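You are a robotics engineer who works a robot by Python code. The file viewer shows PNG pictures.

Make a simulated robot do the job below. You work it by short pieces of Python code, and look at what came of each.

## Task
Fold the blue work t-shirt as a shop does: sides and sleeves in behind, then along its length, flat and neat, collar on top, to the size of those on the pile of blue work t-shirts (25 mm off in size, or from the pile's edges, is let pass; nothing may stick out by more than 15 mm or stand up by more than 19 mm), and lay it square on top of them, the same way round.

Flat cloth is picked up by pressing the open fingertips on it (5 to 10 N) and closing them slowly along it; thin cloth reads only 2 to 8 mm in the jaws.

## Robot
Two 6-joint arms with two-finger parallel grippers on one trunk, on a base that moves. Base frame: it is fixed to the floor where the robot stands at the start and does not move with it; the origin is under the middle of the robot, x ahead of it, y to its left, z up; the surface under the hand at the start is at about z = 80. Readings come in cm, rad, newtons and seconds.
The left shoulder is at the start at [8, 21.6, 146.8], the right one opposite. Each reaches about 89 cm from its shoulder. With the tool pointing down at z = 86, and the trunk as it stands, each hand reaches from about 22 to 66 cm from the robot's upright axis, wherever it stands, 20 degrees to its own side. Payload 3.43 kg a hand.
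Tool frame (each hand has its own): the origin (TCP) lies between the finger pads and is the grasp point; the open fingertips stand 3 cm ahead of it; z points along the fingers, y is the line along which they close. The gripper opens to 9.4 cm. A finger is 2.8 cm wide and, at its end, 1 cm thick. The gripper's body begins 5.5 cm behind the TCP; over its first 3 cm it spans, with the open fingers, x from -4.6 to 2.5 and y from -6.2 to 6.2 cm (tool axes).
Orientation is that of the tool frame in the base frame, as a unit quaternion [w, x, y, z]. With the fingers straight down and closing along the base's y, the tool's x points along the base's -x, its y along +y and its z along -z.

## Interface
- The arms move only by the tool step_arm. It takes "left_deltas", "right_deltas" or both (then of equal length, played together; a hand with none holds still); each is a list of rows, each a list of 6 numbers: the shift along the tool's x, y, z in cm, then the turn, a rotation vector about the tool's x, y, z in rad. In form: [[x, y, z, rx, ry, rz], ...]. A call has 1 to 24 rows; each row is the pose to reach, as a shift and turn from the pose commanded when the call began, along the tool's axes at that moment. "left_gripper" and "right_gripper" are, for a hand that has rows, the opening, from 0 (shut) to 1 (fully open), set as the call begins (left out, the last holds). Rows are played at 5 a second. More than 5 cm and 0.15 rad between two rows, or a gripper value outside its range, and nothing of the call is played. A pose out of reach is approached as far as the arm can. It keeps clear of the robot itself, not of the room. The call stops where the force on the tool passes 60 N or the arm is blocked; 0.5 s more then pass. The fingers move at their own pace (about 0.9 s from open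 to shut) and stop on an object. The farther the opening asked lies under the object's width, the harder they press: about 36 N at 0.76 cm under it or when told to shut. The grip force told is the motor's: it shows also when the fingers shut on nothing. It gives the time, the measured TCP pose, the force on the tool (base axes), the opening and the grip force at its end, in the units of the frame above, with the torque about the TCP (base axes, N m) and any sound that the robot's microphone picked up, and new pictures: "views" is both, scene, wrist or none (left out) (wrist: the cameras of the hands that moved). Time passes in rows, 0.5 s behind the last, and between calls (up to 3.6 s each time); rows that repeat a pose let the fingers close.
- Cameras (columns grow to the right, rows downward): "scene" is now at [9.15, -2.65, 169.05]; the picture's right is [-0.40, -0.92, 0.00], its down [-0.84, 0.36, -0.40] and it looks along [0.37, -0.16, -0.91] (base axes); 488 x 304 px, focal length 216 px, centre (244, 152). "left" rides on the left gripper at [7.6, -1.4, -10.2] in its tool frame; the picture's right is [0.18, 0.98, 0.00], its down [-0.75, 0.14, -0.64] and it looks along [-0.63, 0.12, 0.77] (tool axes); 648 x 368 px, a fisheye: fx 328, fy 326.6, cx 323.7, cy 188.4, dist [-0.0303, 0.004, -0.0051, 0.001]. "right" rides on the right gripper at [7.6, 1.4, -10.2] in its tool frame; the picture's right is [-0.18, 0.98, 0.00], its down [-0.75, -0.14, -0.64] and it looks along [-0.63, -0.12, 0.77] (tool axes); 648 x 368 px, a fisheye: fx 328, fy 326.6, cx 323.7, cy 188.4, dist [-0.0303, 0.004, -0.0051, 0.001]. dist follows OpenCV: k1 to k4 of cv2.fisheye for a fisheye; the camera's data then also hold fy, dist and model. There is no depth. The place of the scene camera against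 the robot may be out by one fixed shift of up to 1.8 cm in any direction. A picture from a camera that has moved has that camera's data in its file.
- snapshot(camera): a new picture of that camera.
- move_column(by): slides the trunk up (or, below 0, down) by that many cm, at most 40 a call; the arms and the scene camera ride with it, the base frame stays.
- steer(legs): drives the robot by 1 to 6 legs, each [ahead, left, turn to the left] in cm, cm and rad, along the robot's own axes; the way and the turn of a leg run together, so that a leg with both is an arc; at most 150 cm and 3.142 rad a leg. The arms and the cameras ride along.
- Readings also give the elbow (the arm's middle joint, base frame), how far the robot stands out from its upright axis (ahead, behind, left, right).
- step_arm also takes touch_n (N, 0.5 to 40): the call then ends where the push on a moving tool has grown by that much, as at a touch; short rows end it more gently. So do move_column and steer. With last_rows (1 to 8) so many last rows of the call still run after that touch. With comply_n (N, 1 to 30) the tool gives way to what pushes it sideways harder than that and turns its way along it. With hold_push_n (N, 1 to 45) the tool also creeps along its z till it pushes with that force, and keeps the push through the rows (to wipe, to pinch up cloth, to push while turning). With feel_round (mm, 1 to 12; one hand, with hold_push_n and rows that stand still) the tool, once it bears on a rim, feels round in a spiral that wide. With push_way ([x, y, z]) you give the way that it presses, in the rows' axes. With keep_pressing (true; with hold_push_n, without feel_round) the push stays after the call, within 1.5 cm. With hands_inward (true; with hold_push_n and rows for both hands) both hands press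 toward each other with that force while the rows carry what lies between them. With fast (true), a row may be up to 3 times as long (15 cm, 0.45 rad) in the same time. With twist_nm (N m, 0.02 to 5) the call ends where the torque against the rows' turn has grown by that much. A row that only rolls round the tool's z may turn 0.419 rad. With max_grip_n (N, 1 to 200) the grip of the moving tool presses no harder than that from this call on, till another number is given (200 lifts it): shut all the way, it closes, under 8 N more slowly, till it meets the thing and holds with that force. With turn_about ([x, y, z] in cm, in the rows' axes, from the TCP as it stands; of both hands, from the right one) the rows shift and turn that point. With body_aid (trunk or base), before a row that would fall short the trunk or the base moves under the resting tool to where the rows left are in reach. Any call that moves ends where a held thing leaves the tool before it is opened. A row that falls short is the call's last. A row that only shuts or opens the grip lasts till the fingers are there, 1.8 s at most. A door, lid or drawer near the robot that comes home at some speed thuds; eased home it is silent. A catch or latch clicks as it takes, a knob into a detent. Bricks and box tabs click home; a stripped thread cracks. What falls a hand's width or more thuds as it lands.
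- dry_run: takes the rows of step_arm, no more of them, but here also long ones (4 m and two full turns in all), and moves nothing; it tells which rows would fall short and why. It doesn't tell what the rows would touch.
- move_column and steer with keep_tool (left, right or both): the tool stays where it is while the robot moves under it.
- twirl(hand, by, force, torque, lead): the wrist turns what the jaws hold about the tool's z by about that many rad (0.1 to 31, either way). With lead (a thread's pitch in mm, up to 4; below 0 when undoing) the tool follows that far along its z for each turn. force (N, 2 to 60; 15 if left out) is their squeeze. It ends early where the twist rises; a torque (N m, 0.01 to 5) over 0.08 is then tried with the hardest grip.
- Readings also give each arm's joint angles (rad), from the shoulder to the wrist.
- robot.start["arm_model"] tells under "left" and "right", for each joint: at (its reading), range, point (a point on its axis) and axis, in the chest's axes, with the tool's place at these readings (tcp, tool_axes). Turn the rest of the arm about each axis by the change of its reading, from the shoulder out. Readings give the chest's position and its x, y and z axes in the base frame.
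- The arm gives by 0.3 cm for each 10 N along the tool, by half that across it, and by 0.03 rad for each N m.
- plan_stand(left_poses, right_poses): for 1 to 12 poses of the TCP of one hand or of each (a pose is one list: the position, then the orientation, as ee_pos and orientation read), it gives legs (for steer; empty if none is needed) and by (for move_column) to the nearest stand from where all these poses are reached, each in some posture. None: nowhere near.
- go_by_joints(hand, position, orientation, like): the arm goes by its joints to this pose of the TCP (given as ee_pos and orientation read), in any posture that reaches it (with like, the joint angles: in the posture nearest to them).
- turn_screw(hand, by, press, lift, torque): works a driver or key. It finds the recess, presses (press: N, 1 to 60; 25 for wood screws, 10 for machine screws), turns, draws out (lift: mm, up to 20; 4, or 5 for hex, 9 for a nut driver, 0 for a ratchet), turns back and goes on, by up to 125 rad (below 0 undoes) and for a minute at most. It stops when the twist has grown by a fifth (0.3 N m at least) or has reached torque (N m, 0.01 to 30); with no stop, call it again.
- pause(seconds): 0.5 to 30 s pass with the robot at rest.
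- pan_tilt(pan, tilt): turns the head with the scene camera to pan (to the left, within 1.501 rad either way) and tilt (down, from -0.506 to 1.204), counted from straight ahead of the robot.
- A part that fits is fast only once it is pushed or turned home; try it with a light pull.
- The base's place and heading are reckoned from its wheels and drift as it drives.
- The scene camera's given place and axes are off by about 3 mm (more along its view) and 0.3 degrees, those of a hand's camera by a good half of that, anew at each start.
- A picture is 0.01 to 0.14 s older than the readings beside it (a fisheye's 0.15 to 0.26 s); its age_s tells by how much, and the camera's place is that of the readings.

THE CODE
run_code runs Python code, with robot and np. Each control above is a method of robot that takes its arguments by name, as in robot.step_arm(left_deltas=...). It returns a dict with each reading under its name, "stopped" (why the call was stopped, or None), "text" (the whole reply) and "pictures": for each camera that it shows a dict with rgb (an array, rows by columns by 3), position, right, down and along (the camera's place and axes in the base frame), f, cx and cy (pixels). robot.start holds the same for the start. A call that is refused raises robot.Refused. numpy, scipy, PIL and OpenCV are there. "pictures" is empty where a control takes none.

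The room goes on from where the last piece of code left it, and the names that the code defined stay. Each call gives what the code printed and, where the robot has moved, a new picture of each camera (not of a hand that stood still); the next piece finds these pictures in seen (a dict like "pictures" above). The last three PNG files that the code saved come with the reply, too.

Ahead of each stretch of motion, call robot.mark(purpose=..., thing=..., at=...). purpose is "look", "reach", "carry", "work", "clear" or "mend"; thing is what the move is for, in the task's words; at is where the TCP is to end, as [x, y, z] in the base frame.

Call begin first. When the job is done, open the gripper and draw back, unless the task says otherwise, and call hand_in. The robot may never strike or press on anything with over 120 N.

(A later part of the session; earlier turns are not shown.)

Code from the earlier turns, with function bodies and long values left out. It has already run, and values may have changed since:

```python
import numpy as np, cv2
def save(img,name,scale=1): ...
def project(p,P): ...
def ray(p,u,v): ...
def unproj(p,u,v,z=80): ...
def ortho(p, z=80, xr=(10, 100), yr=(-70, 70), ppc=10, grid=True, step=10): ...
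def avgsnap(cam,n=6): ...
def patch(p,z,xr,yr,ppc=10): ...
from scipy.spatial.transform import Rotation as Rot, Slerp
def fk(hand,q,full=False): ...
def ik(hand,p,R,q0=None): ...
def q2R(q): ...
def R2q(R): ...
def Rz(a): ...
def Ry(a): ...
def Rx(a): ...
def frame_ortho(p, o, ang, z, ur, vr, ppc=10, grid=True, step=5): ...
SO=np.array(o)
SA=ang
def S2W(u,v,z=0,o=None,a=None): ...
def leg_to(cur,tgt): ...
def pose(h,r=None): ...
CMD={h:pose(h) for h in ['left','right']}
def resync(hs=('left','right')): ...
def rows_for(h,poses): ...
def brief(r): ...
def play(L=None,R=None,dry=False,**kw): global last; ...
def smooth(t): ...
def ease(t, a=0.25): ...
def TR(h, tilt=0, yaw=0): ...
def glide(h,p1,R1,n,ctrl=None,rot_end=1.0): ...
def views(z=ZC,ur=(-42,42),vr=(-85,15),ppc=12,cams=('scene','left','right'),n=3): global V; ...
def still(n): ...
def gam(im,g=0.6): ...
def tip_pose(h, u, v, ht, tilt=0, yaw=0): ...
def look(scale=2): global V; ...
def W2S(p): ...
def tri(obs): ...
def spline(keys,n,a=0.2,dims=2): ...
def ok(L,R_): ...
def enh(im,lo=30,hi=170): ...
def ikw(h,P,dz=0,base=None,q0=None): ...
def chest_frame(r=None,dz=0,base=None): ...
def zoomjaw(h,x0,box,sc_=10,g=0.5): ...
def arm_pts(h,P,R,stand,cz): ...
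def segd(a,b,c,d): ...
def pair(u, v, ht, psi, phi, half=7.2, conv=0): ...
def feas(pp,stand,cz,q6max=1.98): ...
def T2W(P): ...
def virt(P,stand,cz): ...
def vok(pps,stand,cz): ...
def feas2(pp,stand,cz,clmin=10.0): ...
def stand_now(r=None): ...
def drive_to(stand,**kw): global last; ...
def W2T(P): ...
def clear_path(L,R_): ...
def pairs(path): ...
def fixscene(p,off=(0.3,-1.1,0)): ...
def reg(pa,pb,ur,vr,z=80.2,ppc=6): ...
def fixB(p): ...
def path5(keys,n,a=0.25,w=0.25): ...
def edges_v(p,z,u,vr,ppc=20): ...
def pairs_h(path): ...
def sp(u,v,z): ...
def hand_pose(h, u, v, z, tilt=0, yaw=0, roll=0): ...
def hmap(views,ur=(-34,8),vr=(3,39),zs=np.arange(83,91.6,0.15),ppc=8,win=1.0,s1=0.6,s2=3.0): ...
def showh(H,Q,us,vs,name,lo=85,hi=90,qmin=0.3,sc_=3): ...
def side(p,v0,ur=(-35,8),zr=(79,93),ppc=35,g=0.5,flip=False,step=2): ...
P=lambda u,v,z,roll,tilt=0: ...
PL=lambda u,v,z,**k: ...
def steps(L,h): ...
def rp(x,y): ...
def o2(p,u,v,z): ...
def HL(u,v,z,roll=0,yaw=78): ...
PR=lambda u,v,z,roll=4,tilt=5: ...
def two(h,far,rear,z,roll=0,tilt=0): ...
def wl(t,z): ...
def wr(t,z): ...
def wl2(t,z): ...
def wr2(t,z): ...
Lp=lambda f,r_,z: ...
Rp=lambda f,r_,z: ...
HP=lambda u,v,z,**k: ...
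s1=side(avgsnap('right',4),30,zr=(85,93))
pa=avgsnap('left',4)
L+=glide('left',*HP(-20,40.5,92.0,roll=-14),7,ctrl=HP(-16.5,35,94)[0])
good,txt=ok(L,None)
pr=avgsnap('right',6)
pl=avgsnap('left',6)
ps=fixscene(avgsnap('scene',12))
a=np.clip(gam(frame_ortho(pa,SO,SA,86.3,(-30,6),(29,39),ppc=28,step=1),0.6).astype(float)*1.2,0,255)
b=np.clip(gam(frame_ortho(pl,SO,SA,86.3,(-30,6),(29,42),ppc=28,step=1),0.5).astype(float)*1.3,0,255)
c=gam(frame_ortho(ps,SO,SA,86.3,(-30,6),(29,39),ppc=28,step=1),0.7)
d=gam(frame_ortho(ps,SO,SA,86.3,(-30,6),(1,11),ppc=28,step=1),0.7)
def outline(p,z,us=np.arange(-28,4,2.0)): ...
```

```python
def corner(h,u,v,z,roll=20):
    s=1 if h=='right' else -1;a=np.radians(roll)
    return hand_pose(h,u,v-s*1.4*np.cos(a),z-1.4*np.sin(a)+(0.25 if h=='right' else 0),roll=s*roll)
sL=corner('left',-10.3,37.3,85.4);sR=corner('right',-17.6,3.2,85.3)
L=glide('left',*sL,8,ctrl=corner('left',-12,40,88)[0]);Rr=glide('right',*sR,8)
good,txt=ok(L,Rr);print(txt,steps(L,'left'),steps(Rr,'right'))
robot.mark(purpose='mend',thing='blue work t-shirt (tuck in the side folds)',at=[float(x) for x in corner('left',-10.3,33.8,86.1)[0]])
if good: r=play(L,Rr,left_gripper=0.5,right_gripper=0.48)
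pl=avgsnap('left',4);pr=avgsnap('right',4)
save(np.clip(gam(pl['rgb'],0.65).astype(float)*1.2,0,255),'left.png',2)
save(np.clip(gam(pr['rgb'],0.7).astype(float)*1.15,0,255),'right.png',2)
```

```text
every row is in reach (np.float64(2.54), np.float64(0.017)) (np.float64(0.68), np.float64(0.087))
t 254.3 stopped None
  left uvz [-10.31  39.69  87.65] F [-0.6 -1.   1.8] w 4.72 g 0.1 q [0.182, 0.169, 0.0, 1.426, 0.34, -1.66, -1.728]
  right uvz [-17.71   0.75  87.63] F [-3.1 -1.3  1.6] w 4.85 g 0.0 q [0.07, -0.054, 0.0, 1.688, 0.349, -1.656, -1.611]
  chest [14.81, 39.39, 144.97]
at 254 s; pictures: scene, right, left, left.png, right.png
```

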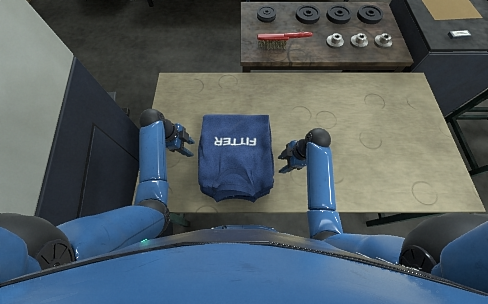

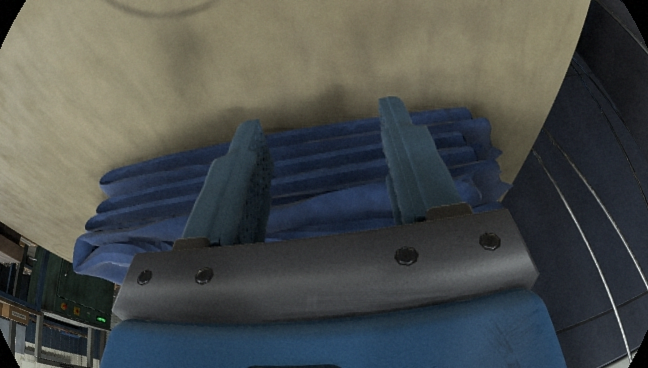

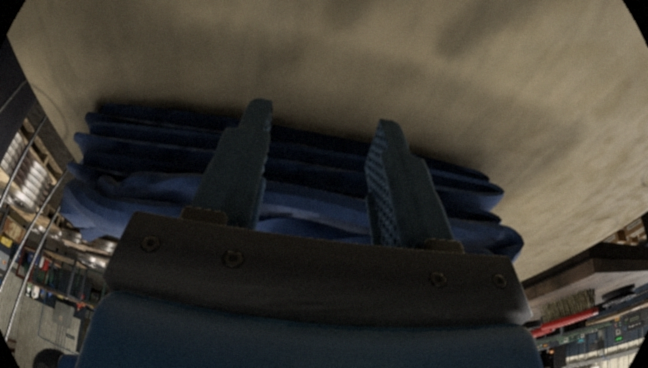

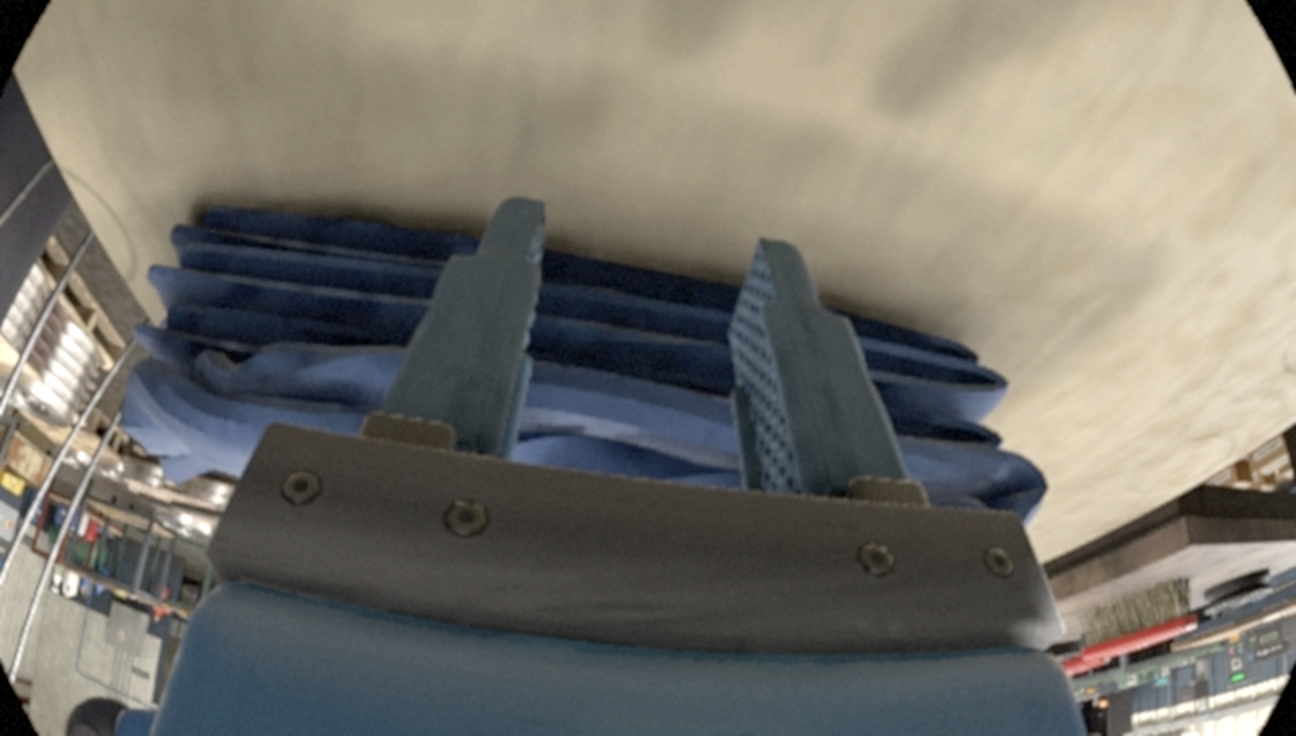

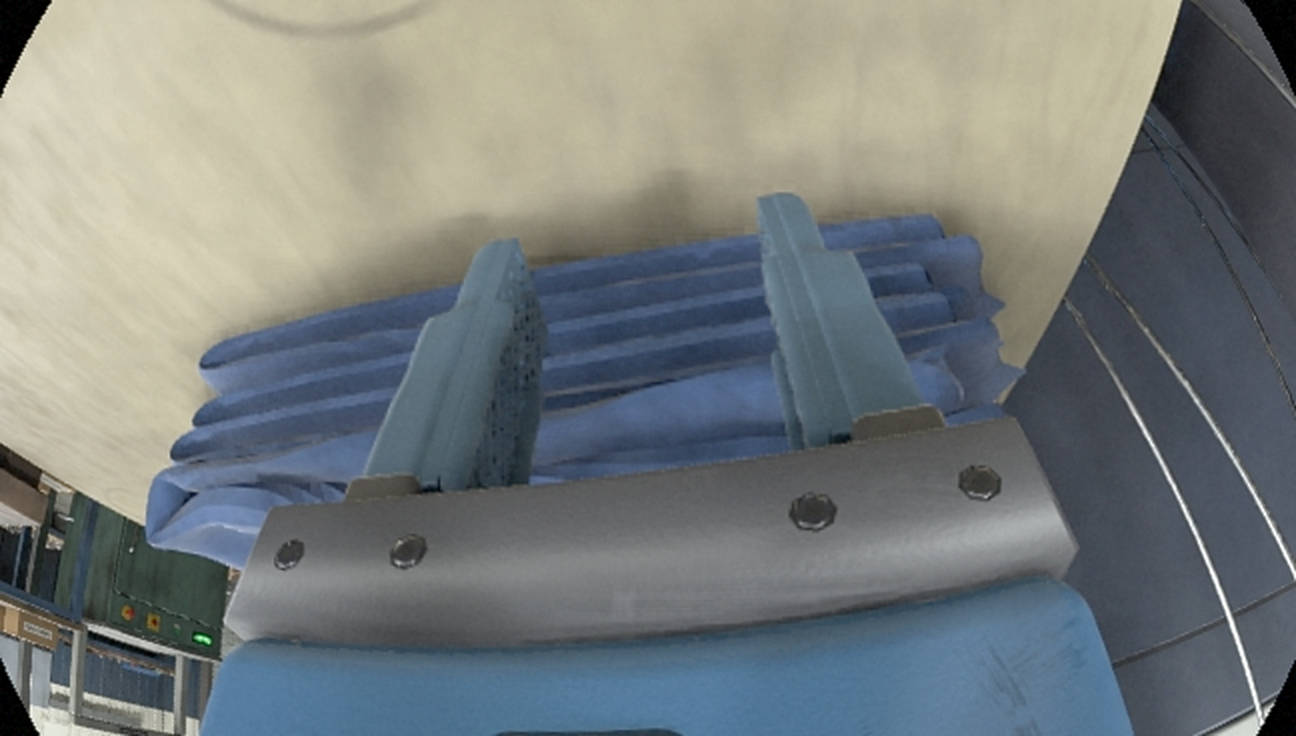

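```python
L=[corner('left',-10.3,v,z) for v,z in ((36.5,85.4),(35.7,85.5),(35.0,85.8),(34.4,86.05),(33.9,86.2),(33.6,86.25),(33.6,86.25))]
Rr=[corner('right',-17.6,v,z) for v,z in ((3.9,85.3),(4.6,85.4),(5.2,85.7),(5.7,86.0),(6.2,86.2),(6.5,86.25),(6.5,86.25))]
good,txt=ok(L,Rr);print(txt)
if good: r=play(L,Rr)
ps1=fixscene(avgsnap('scene',6));pl1=avgsnap('left',3);pr1=avgsnap('right',3)
save(np.clip(gam(pl1['rgb'],0.65).astype(float)*1.2,0,255),'left.png',2)
save(np.clip(gam(pr1['rgb'],0.7).astype(float)*1.15,0,255),'right.png',2)
save(gam(frame_ortho(ps1,SO,SA,86.5,(-35,8),(0,42),ppc=24,step=2),0.7),'os.png')
```

```text
every row is in reach
t 255.8 stopped None
  left uvz [-10.28  35.95  88.49] F [-0.9 -1.8  0.6] w 4.72 g 0.0 q [0.091, 0.154, 0.0, 1.473, 0.346, -1.658, -1.632]
  right uvz [-17.69   4.06  88.56] F [-1.  -2.  -0.5] w 4.45 g 0.1 q [-0.031, -0.056, 0.0, 1.721, 0.347, -1.651, -1.506]
  chest [14.82, 39.4, 144.97]
at 256 s; pictures: scene, right, left, left.png, right.png, os.png
```

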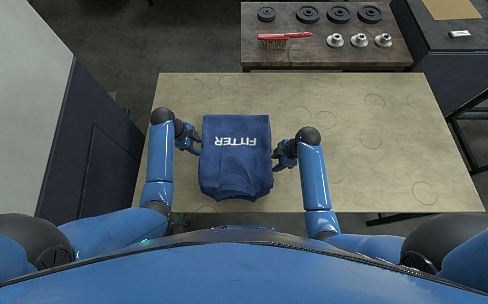

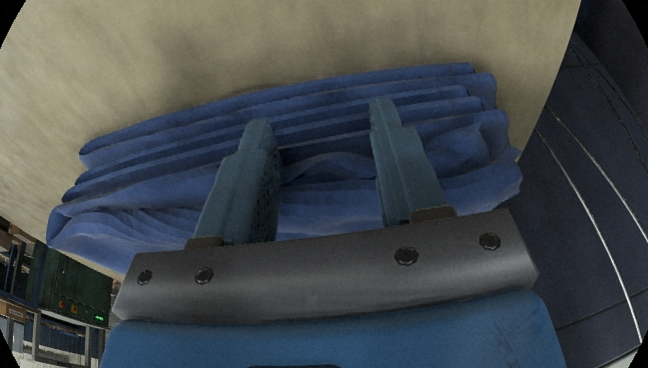

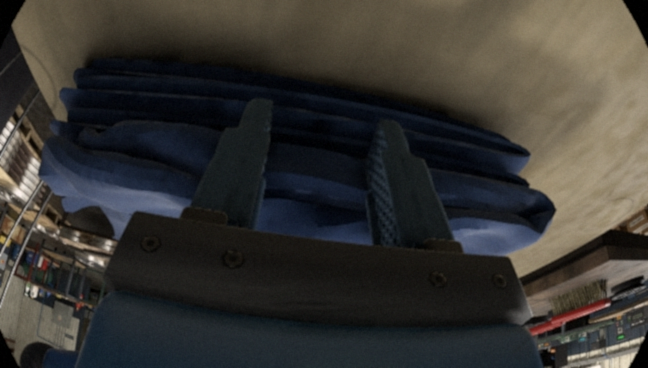

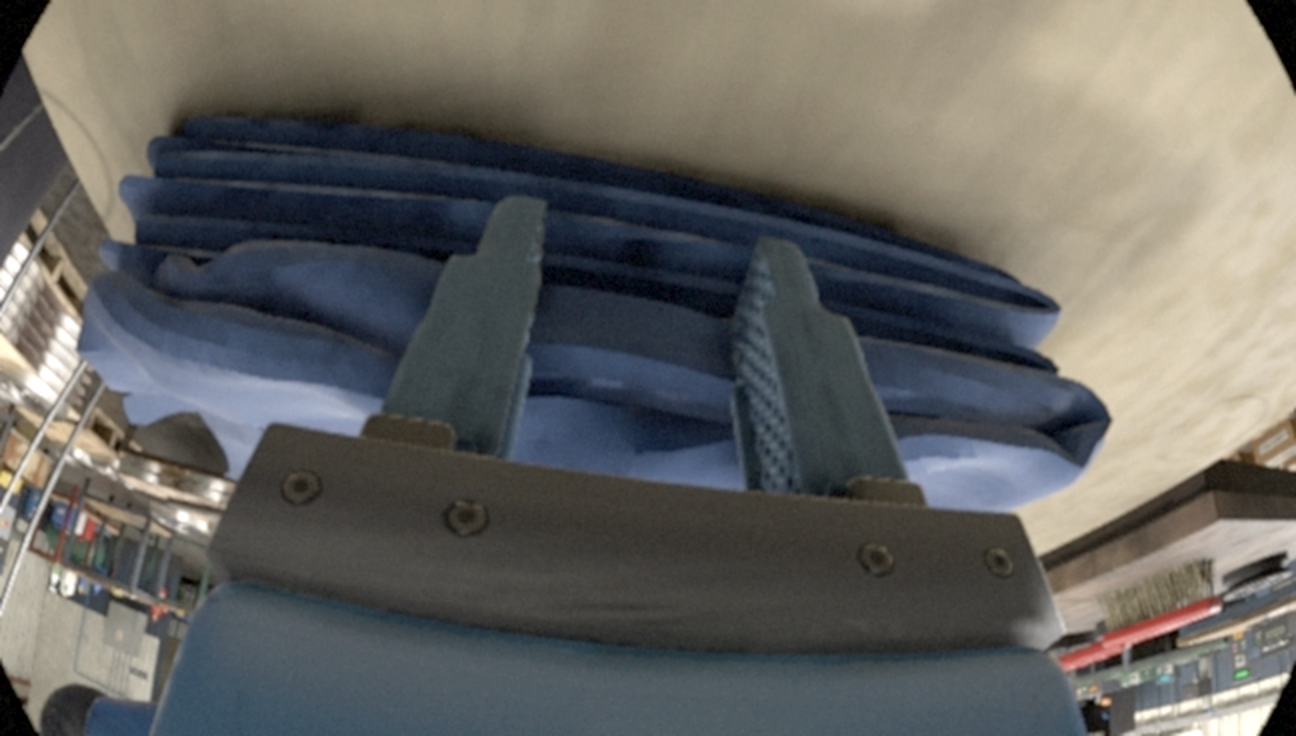

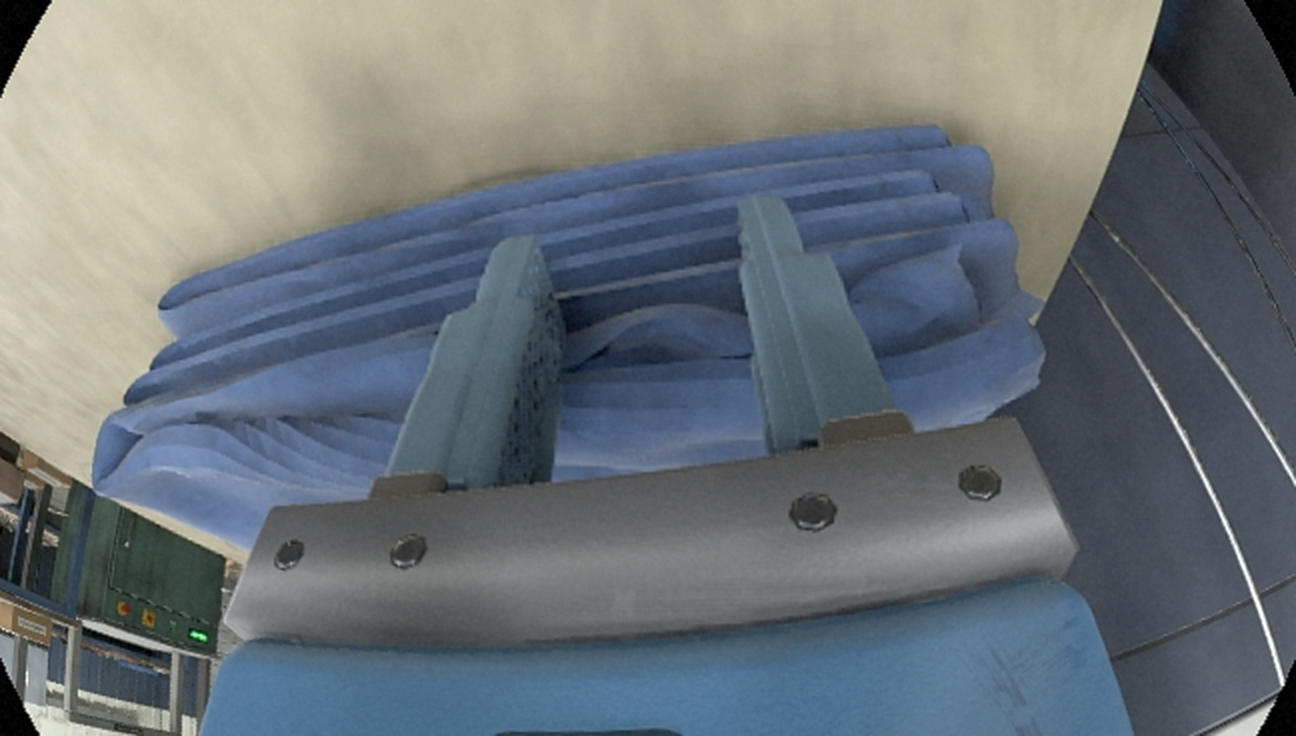

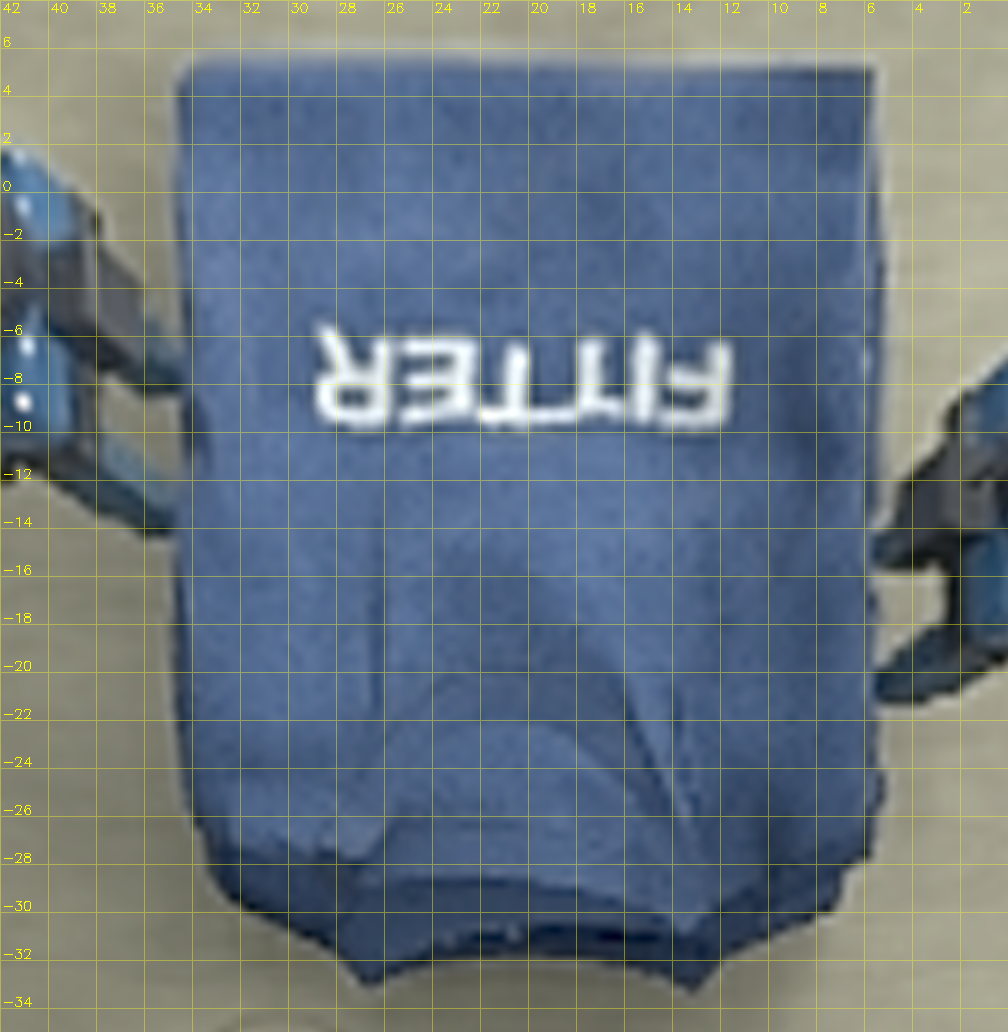

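```python
L=[corner('left',-10.3,v,z) for v,z in ((34.0,86.1),(34.7,85.7),(35.7,85.3),(37.0,85.3),(38.3,86.0))]
Rr=[corner('right',-17.6,v,z) for v,z in ((6.1,86.1),(5.4,85.7),(4.5,85.3),(3.4,85.3),(2.4,85.7))]
cl,cr=CMD['left'],CMD['right'];CMD['left'],CMD['right']=L[-1],Rr[-1]
L+=glide('left',*HP(-15,40,92.0,roll=-14),7);Rr+=glide('right',*hand_pose('right',-19,-0.5,87.5,roll=50),7)
CMD['left'],CMD['right']=cl,cr
good,txt=ok(L,Rr);print(txt,steps(L,'left'),steps(Rr,'right'))
robot.mark(purpose='clear',thing='blue work t-shirt',at=[float(x) for x in L[-1][0]])
if good: r=play(L,Rr)
pr=avgsnap('right',6);pl=avgsnap('left',6);ps=fixscene(avgsnap('scene',12))
save(np.vstack([side(pr,6.3,zr=(83,93)),side(pr,30,zr=(85,93))]),'side.png')
save(np.clip(gam(pl['rgb'],0.7).astype(float)*1.2,0,255),'left.png',2)
save(gam(frame_ortho(ps,SO,SA,87.0,(-35,8),(0,42),ppc=24,step=2),0.7),'os.png')
print(np.round(outline(ps,86.8),2).T)
```

```text
every row is in reach (np.float64(1.54), np.float64(0.02)) (np.float64(1.1), np.float64(0.1))
t 259.2 stopped None
  left uvz [-15.02  40.78  94.83] F [ 0.2 -0.6  0.6] w 4.72 g 0.1 q [0.183, 0.044, 0.0, 1.826, 0.262, -1.904, -1.662]
  right uvz [-19.18  -2.83  89.18] F [-0.3 -2.4 -0.9] w 4.45 g 0.0 q [0.428, 0.003, 0.0, 1.482, 0.808, -1.833, -1.918]
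  chest [14.82, 39.41, 144.97]
[[-28.   -26.   -24.   -22.   -20.   -18.   -16.   -14.   -12.   -10.
   -8.    -6.    -4.    -2.     0.     2.  ]
 [  5.85   5.2    5.85   5.     5.2    5.1    5.2    5.25   5.5    5.6
    5.2    5.15   5.2    5.3    5.5    5.75]
 [ 33.35  34.05  34.45  34.7   34.85  35.    35.1   35.3   35.45  35.35
   35.3   35.15  35.    34.8   34.8   34.55]]
at 259 s; pictures: scene, right, left, side.png, left.png, os.png
```

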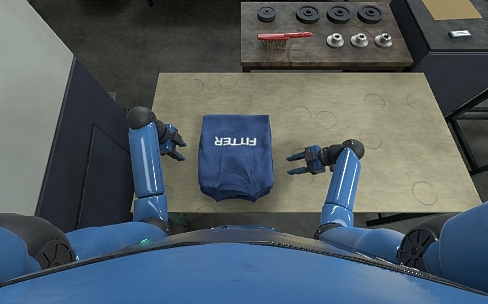

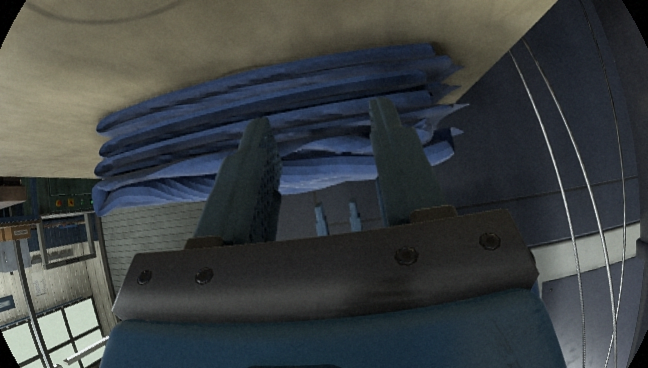

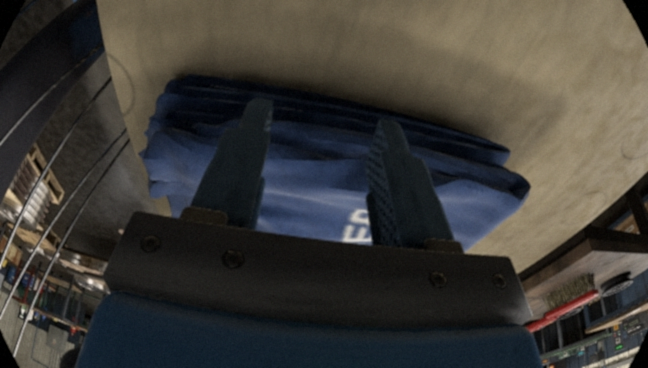

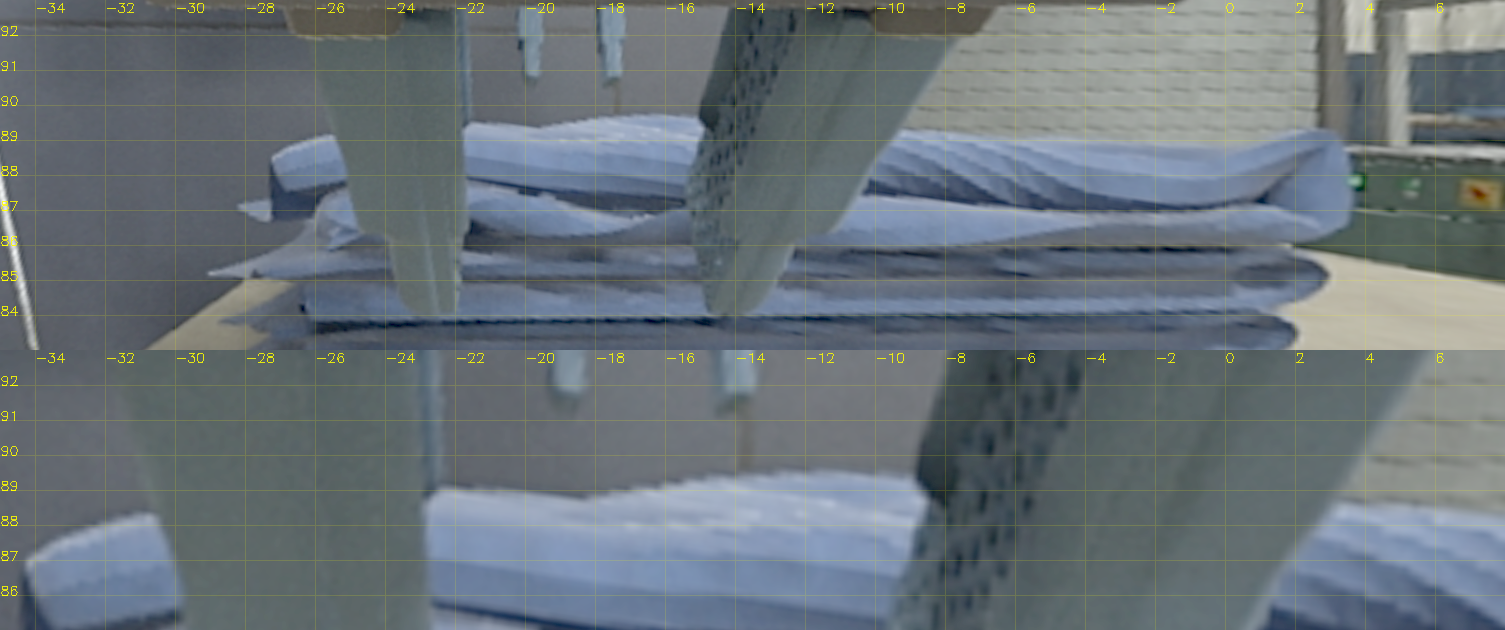

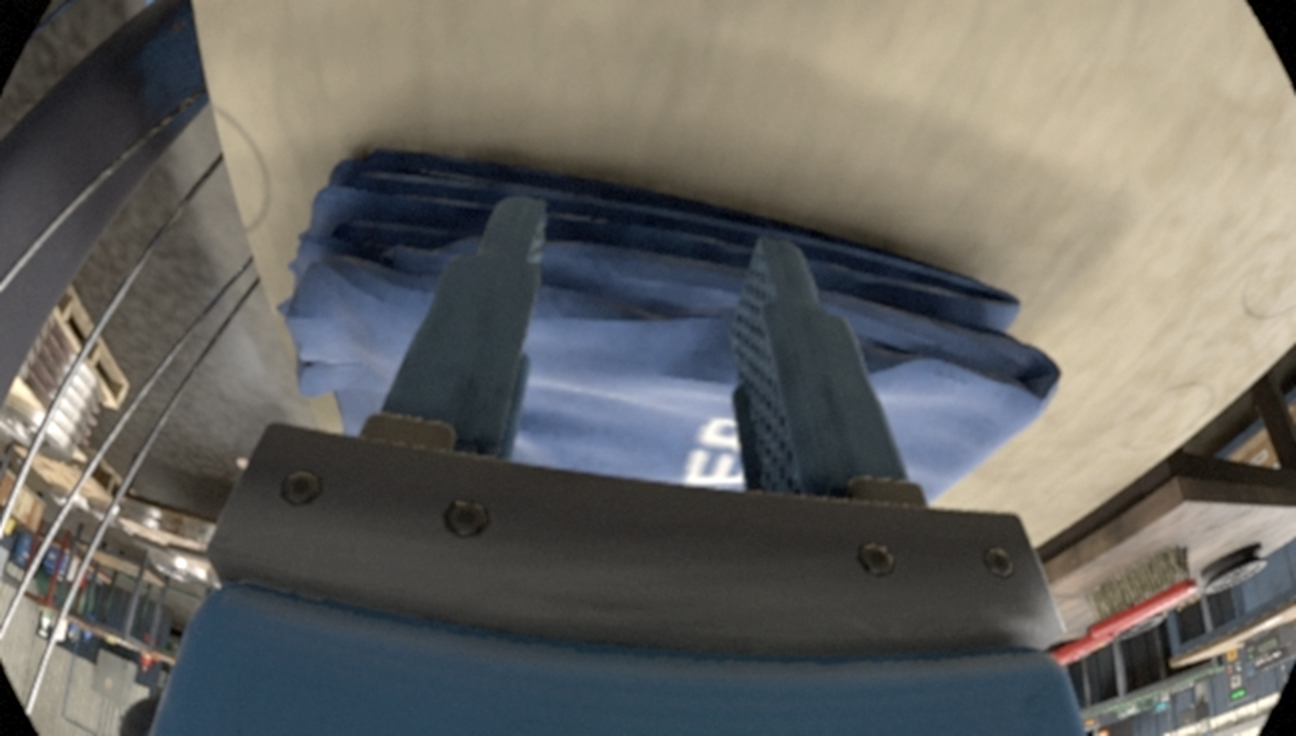

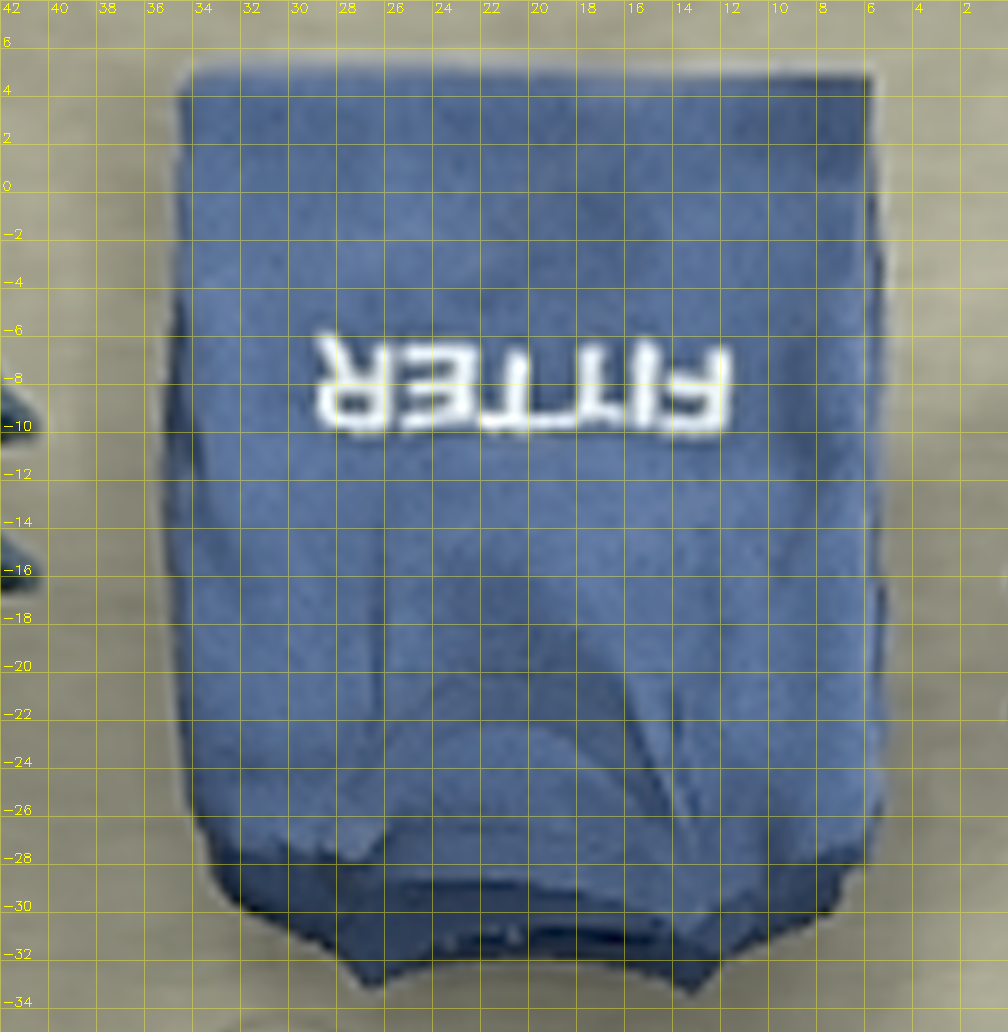

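```python
t=HL(-24.5,29.5,92.5,-4,88)
p0,R0=CMD['left'];sl=Slerp([0,1],Rot.from_matrix([R0,t[1]]));n=13;L=[]
for i in range(1,n+1):
    s=i/n;e=float(ease(s));tr=0.7*s+0.3*e
    L.append((p0+(t[0]-p0)*e+np.array([0,0,1.0*np.sin(np.pi*s)]),sl(min(1,tr)).as_matrix()))
good,txt=ok(L,None);print(txt,steps(L,'left'))
robot.mark(purpose='look',thing='blue work t-shirt (left collar tip)',at=[float(x) for x in t[0]])
if good: r=play(L,None,left_gripper=0.7)
plC=avgsnap('left',10)
save(np.clip(gam(plC['rgb'],0.7).astype(float)*1.25,0,255),'left.png',2)
save(np.clip(gam(frame_ortho(plC,SO,SA,87.5,(-34,-12),(12,38),ppc=40,step=2),0.7).astype(float)*1.3,0,255),'ol.png')
```

```text
every row is in reach (np.float64(1.5), np.float64(0.131))
t 262.2 stopped None
  left uvz [-24.36  29.71  95.5 ] F [0.9 0.8 0.6] w 6.62 g 0.1 q [-0.29, -0.187, 0.0, 2.103, 0.075, -1.901, 0.291]
  right uvz [-19.17  -2.84  89.17] F [-0.2 -2.4 -0.9] w 4.45 g 0.1 q [0.428, 0.003, 0.0, 1.484, 0.806, -1.833, -1.918]
  chest [14.83, 39.38, 144.97]
at 262 s; pictures: scene, left, left.png, ol.png
```

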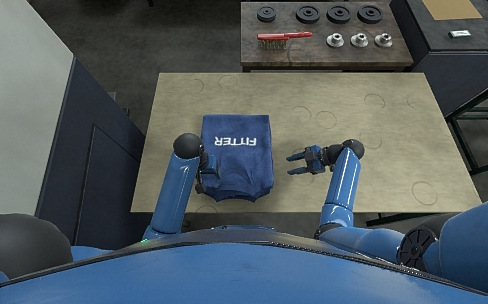

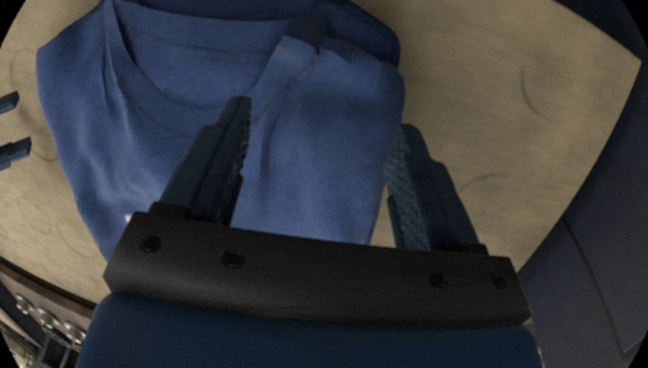

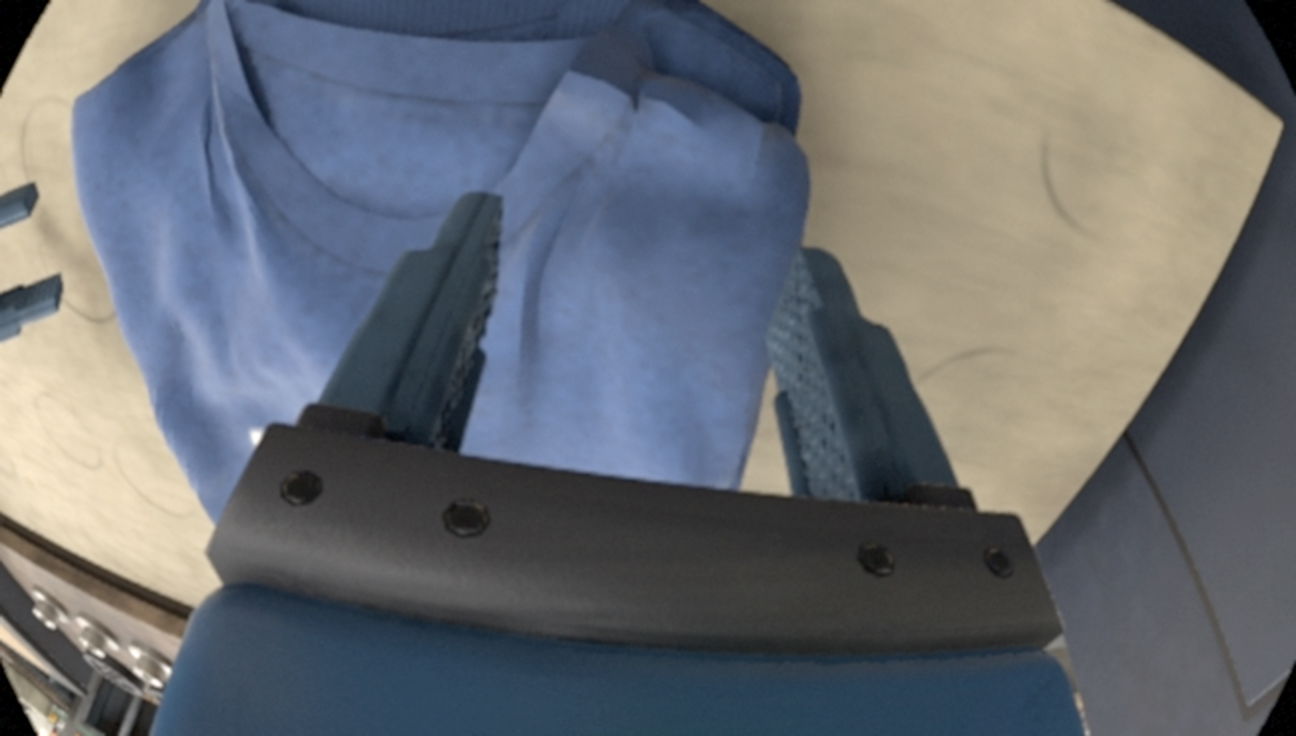

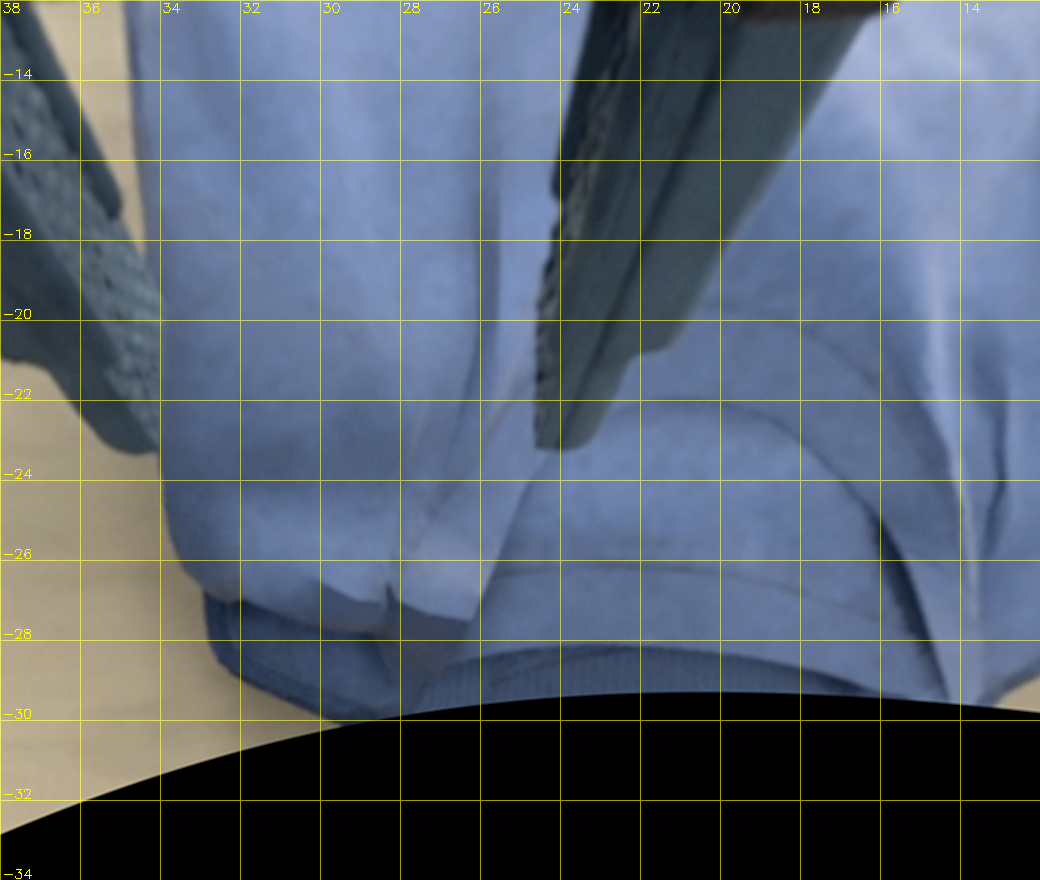

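```python
H_=lambda u,z,v=29.3:HL(u,v,z,0,88)
L=[HL(-25.3,29.4,92.0,-3,88),HL(-26.5,29.3,91.0,-1,88),H_(-27.3,89.8),H_(-27.3,89.0),H_(-26.8,88.2),H_(-26.5,87.5),H_(-26.9,87.1),H_(-27.6,86.95),H_(-28.2,86.9),H_(-28.4,87.6),H_(-28.2,89.2),H_(-27.0,91.3),H_(-25.5,92.5)]
good,txt=ok(L,None);print(txt,steps(L,'left'))
robot.mark(purpose='mend',thing='blue work t-shirt (flatten the left collar tip)',at=[float(x) for x in H_(-28.2,86.9)[0]])
if good: r=play(L,None,left_gripper=0.32)
plC=avgsnap('left',8);pr=avgsnap('right',5);ps=fixscene(avgsnap('scene',8))
save(np.clip(gam(plC['rgb'],0.7).astype(float)*1.25,0,255),'left.png',2)
save(np.clip(gam(frame_ortho(plC,SO,SA,87.0,(-34,-12),(12,38),ppc=40,step=2),0.7).astype(float)*1.3,0,255),'ol.png')
save(np.vstack([side(pr,6.3,zr=(83,93)),side(pr,30,zr=(85,93))]),'side.png')
```

```text
every row is in reach (np.float64(2.42), np.float64(0.035))
t 265.5 stopped None
  left uvz [-25.48  29.29  95.54] F [ 1. -2.  0.] w 3.08 g 0.0 q [-0.367, -0.195, 0.0, 2.114, 0.002, -1.923, 0.344]
  right uvz [-19.22  -2.83  89.19] F [ 0.4 -1.2 -0.6] w 4.45 g 0.0 q [0.428, 0.003, 0.0, 1.484, 0.806, -1.833, -1.918]
  chest [14.76, 39.42, 144.97]
at 265 s; pictures: scene, left, left.png, ol.png, side.png
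```

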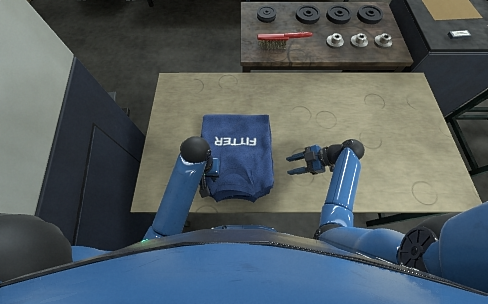

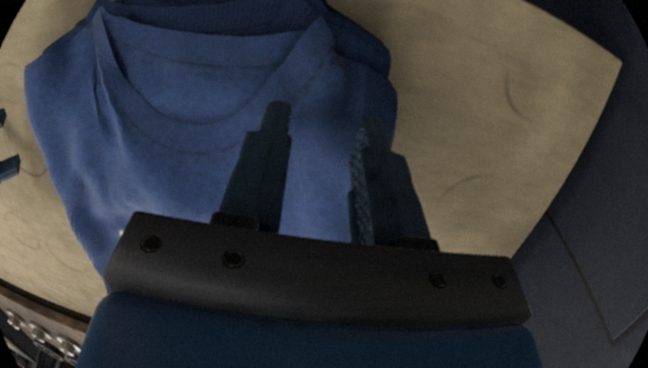

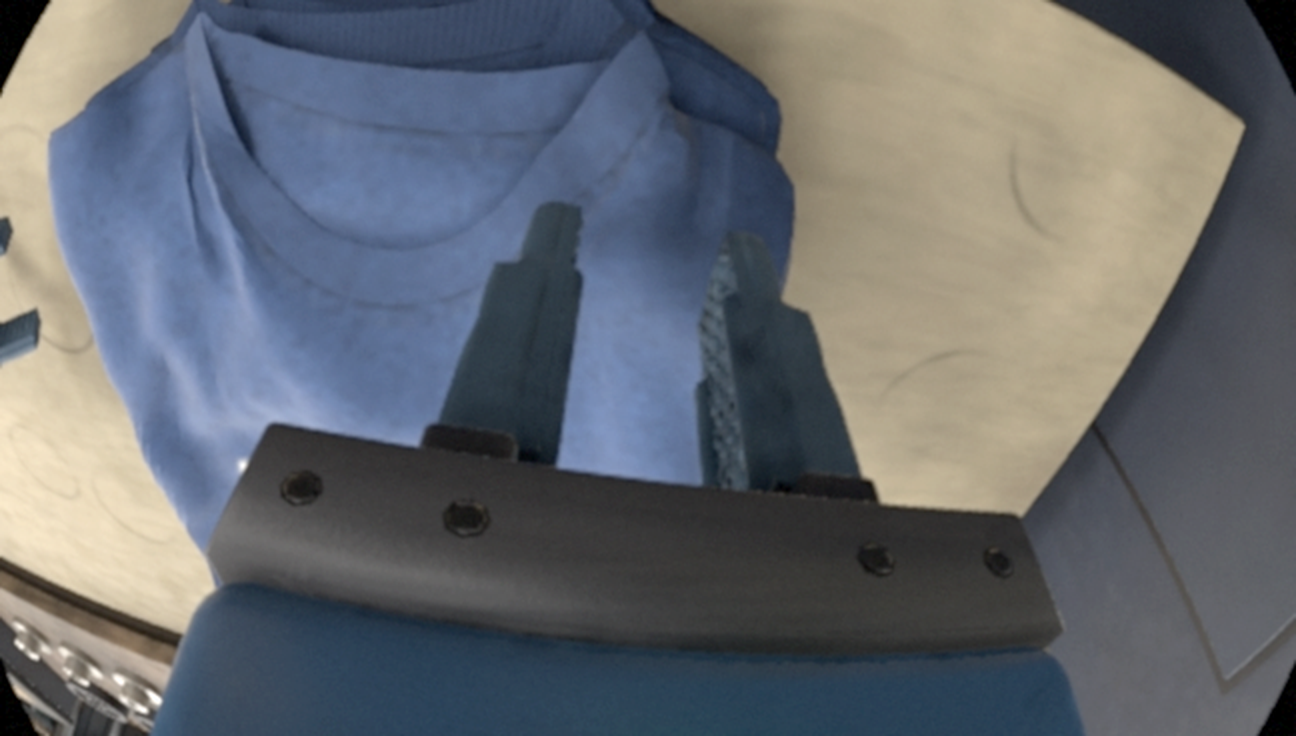

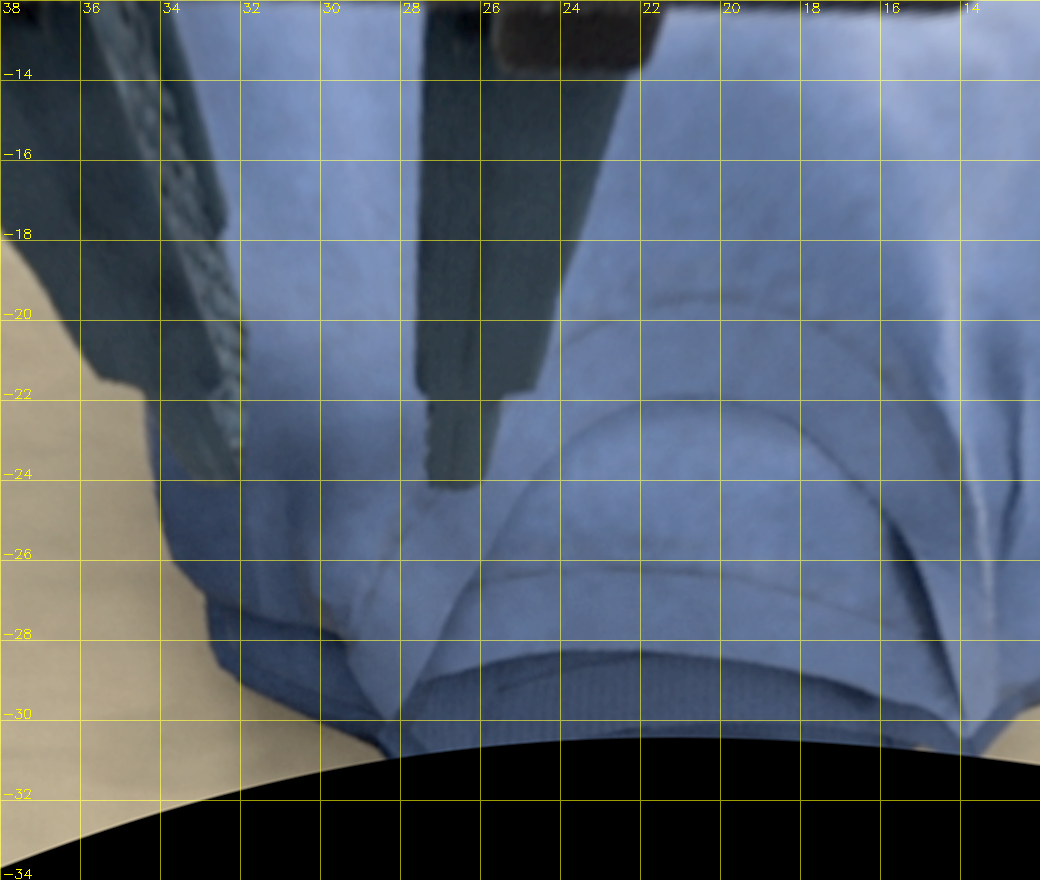

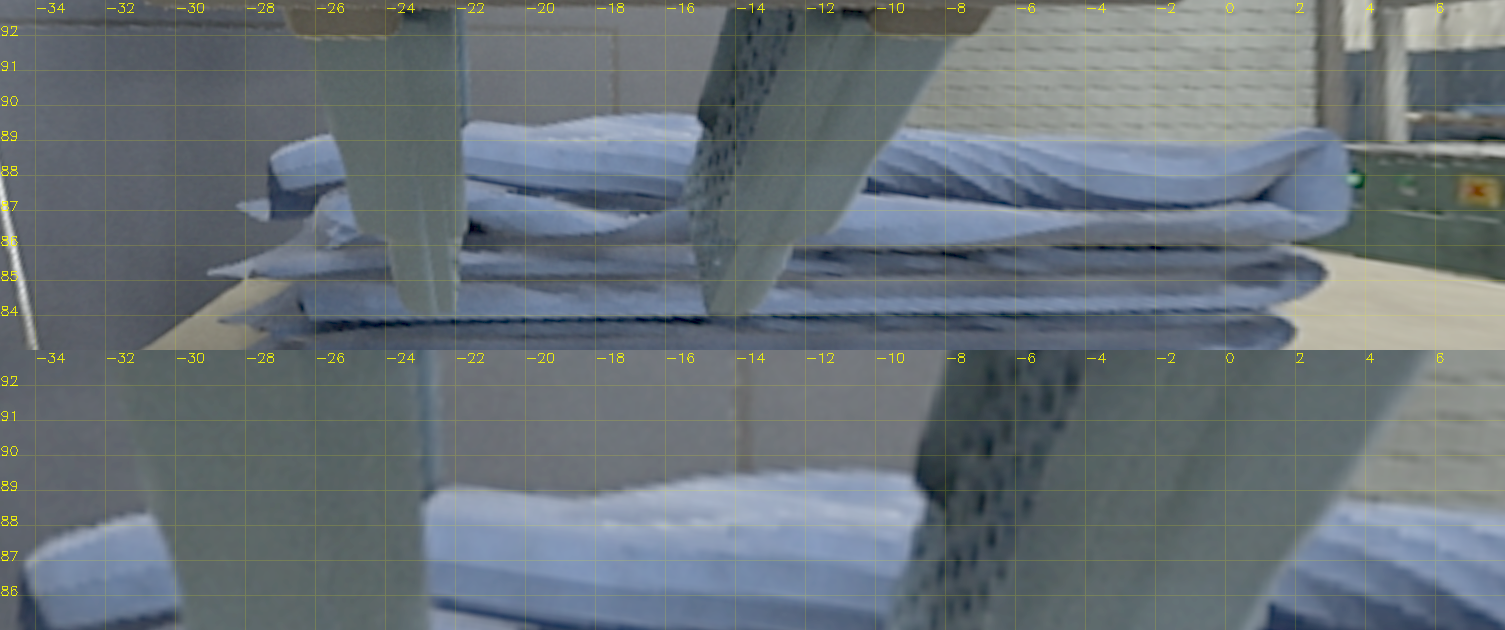

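```python
def TK(u,v,z,roll=25,w=3.08):
    a=np.radians(roll);d=w/2+1.0
    return HL(u,v+d*np.cos(a),z-d*np.sin(a),-roll,88)
s=TK(-11,36.6,86.4)
L=glide('left',*s,11,ctrl=TK(-13,38.5,94.5)[0])
good,txt=ok(L,None);print(txt,steps(L,'left'))
print([np.round(W2S(p+3*R[:,2]),1).tolist() for p,R in L])
robot.mark(purpose='mend',thing='blue work t-shirt (tuck in the left side fold)',at=[float(x) for x in TK(-11,32.7,87.1)[0]])
if good: r=play(L,None)
pa=avgsnap('left',4)
L=[TK(-11,v,z) for v,z in ((36.0,86.4),(35.3,86.5),(34.7,86.7),(34.1,86.9),(33.5,87.0),(33.0,87.05),(32.6,87.1))]
if good: r=play(L,None)
pb=avgsnap('left',4);pr=avgsnap('right',4);ps=fixscene(avgsnap('scene',8))
save(np.clip(gam(np.vstack([pa['rgb'][:250,:520],pb['rgb'][:250,:520]]),0.7).astype(float)*1.25,0,255),'left.png',2)
save(side(pr,30,zr=(85,93)),'side.png')
save(gam(frame_ortho(ps,SO,SA,87.0,(-35,8),(0,42),ppc=24,step=2),0.7),'os.png')
```

```text
every row is in reach (np.float64(3.34), np.float64(0.053))
[[-25.0, 29.8, 92.5], [-23.4, 31.3, 92.5], [-21.0, 33.5, 92.4], [-18.6, 35.5, 92.1], [-16.5, 37.1, 91.4], [-14.8, 38.3, 90.6], [-13.3, 39.0, 89.4], [-12.2, 39.3, 88.1], [-11.4, 39.2, 86.6], [-11.1, 39.0, 85.7], [-11.0, 38.9, 85.3]]
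t 268.1 stopped None
  left uvz [-11.02  40.21  87.9 ] F [-0.6 -1.8  1.9] w 3.08 g 0.1 q [0.237, 0.164, 0.0, 1.419, 0.426, -1.684, -0.236]
  right uvz [-19.18  -2.83  89.17] F [ 0.9 -1.  -1.7] w 4.45 g 0.1 q [0.428, 0.003, 0.0, 1.484, 0.806, -1.833, -1.918]
  chest [14.81, 39.4, 144.97]
t 269.9 stopped None
  left uvz [-10.98  36.19  88.71] F [0.9 0.6 0.2] w 3.08 g 0.2 q [0.14, 0.141, 0.0, 1.473, 0.433, -1.674, -0.133]
  right uvz [-19.18  -2.83  89.18] F [ 0.8 -1.  -1.7] w 4.45 g 0.1 q [0.428, 0.003, 0.0, 1.484, 0.806, -1.833, -1.918]
  chest [14.81, 39.4, 144.97]
at 270 s; pictures: scene, left, left.png, side.png, os.png
```

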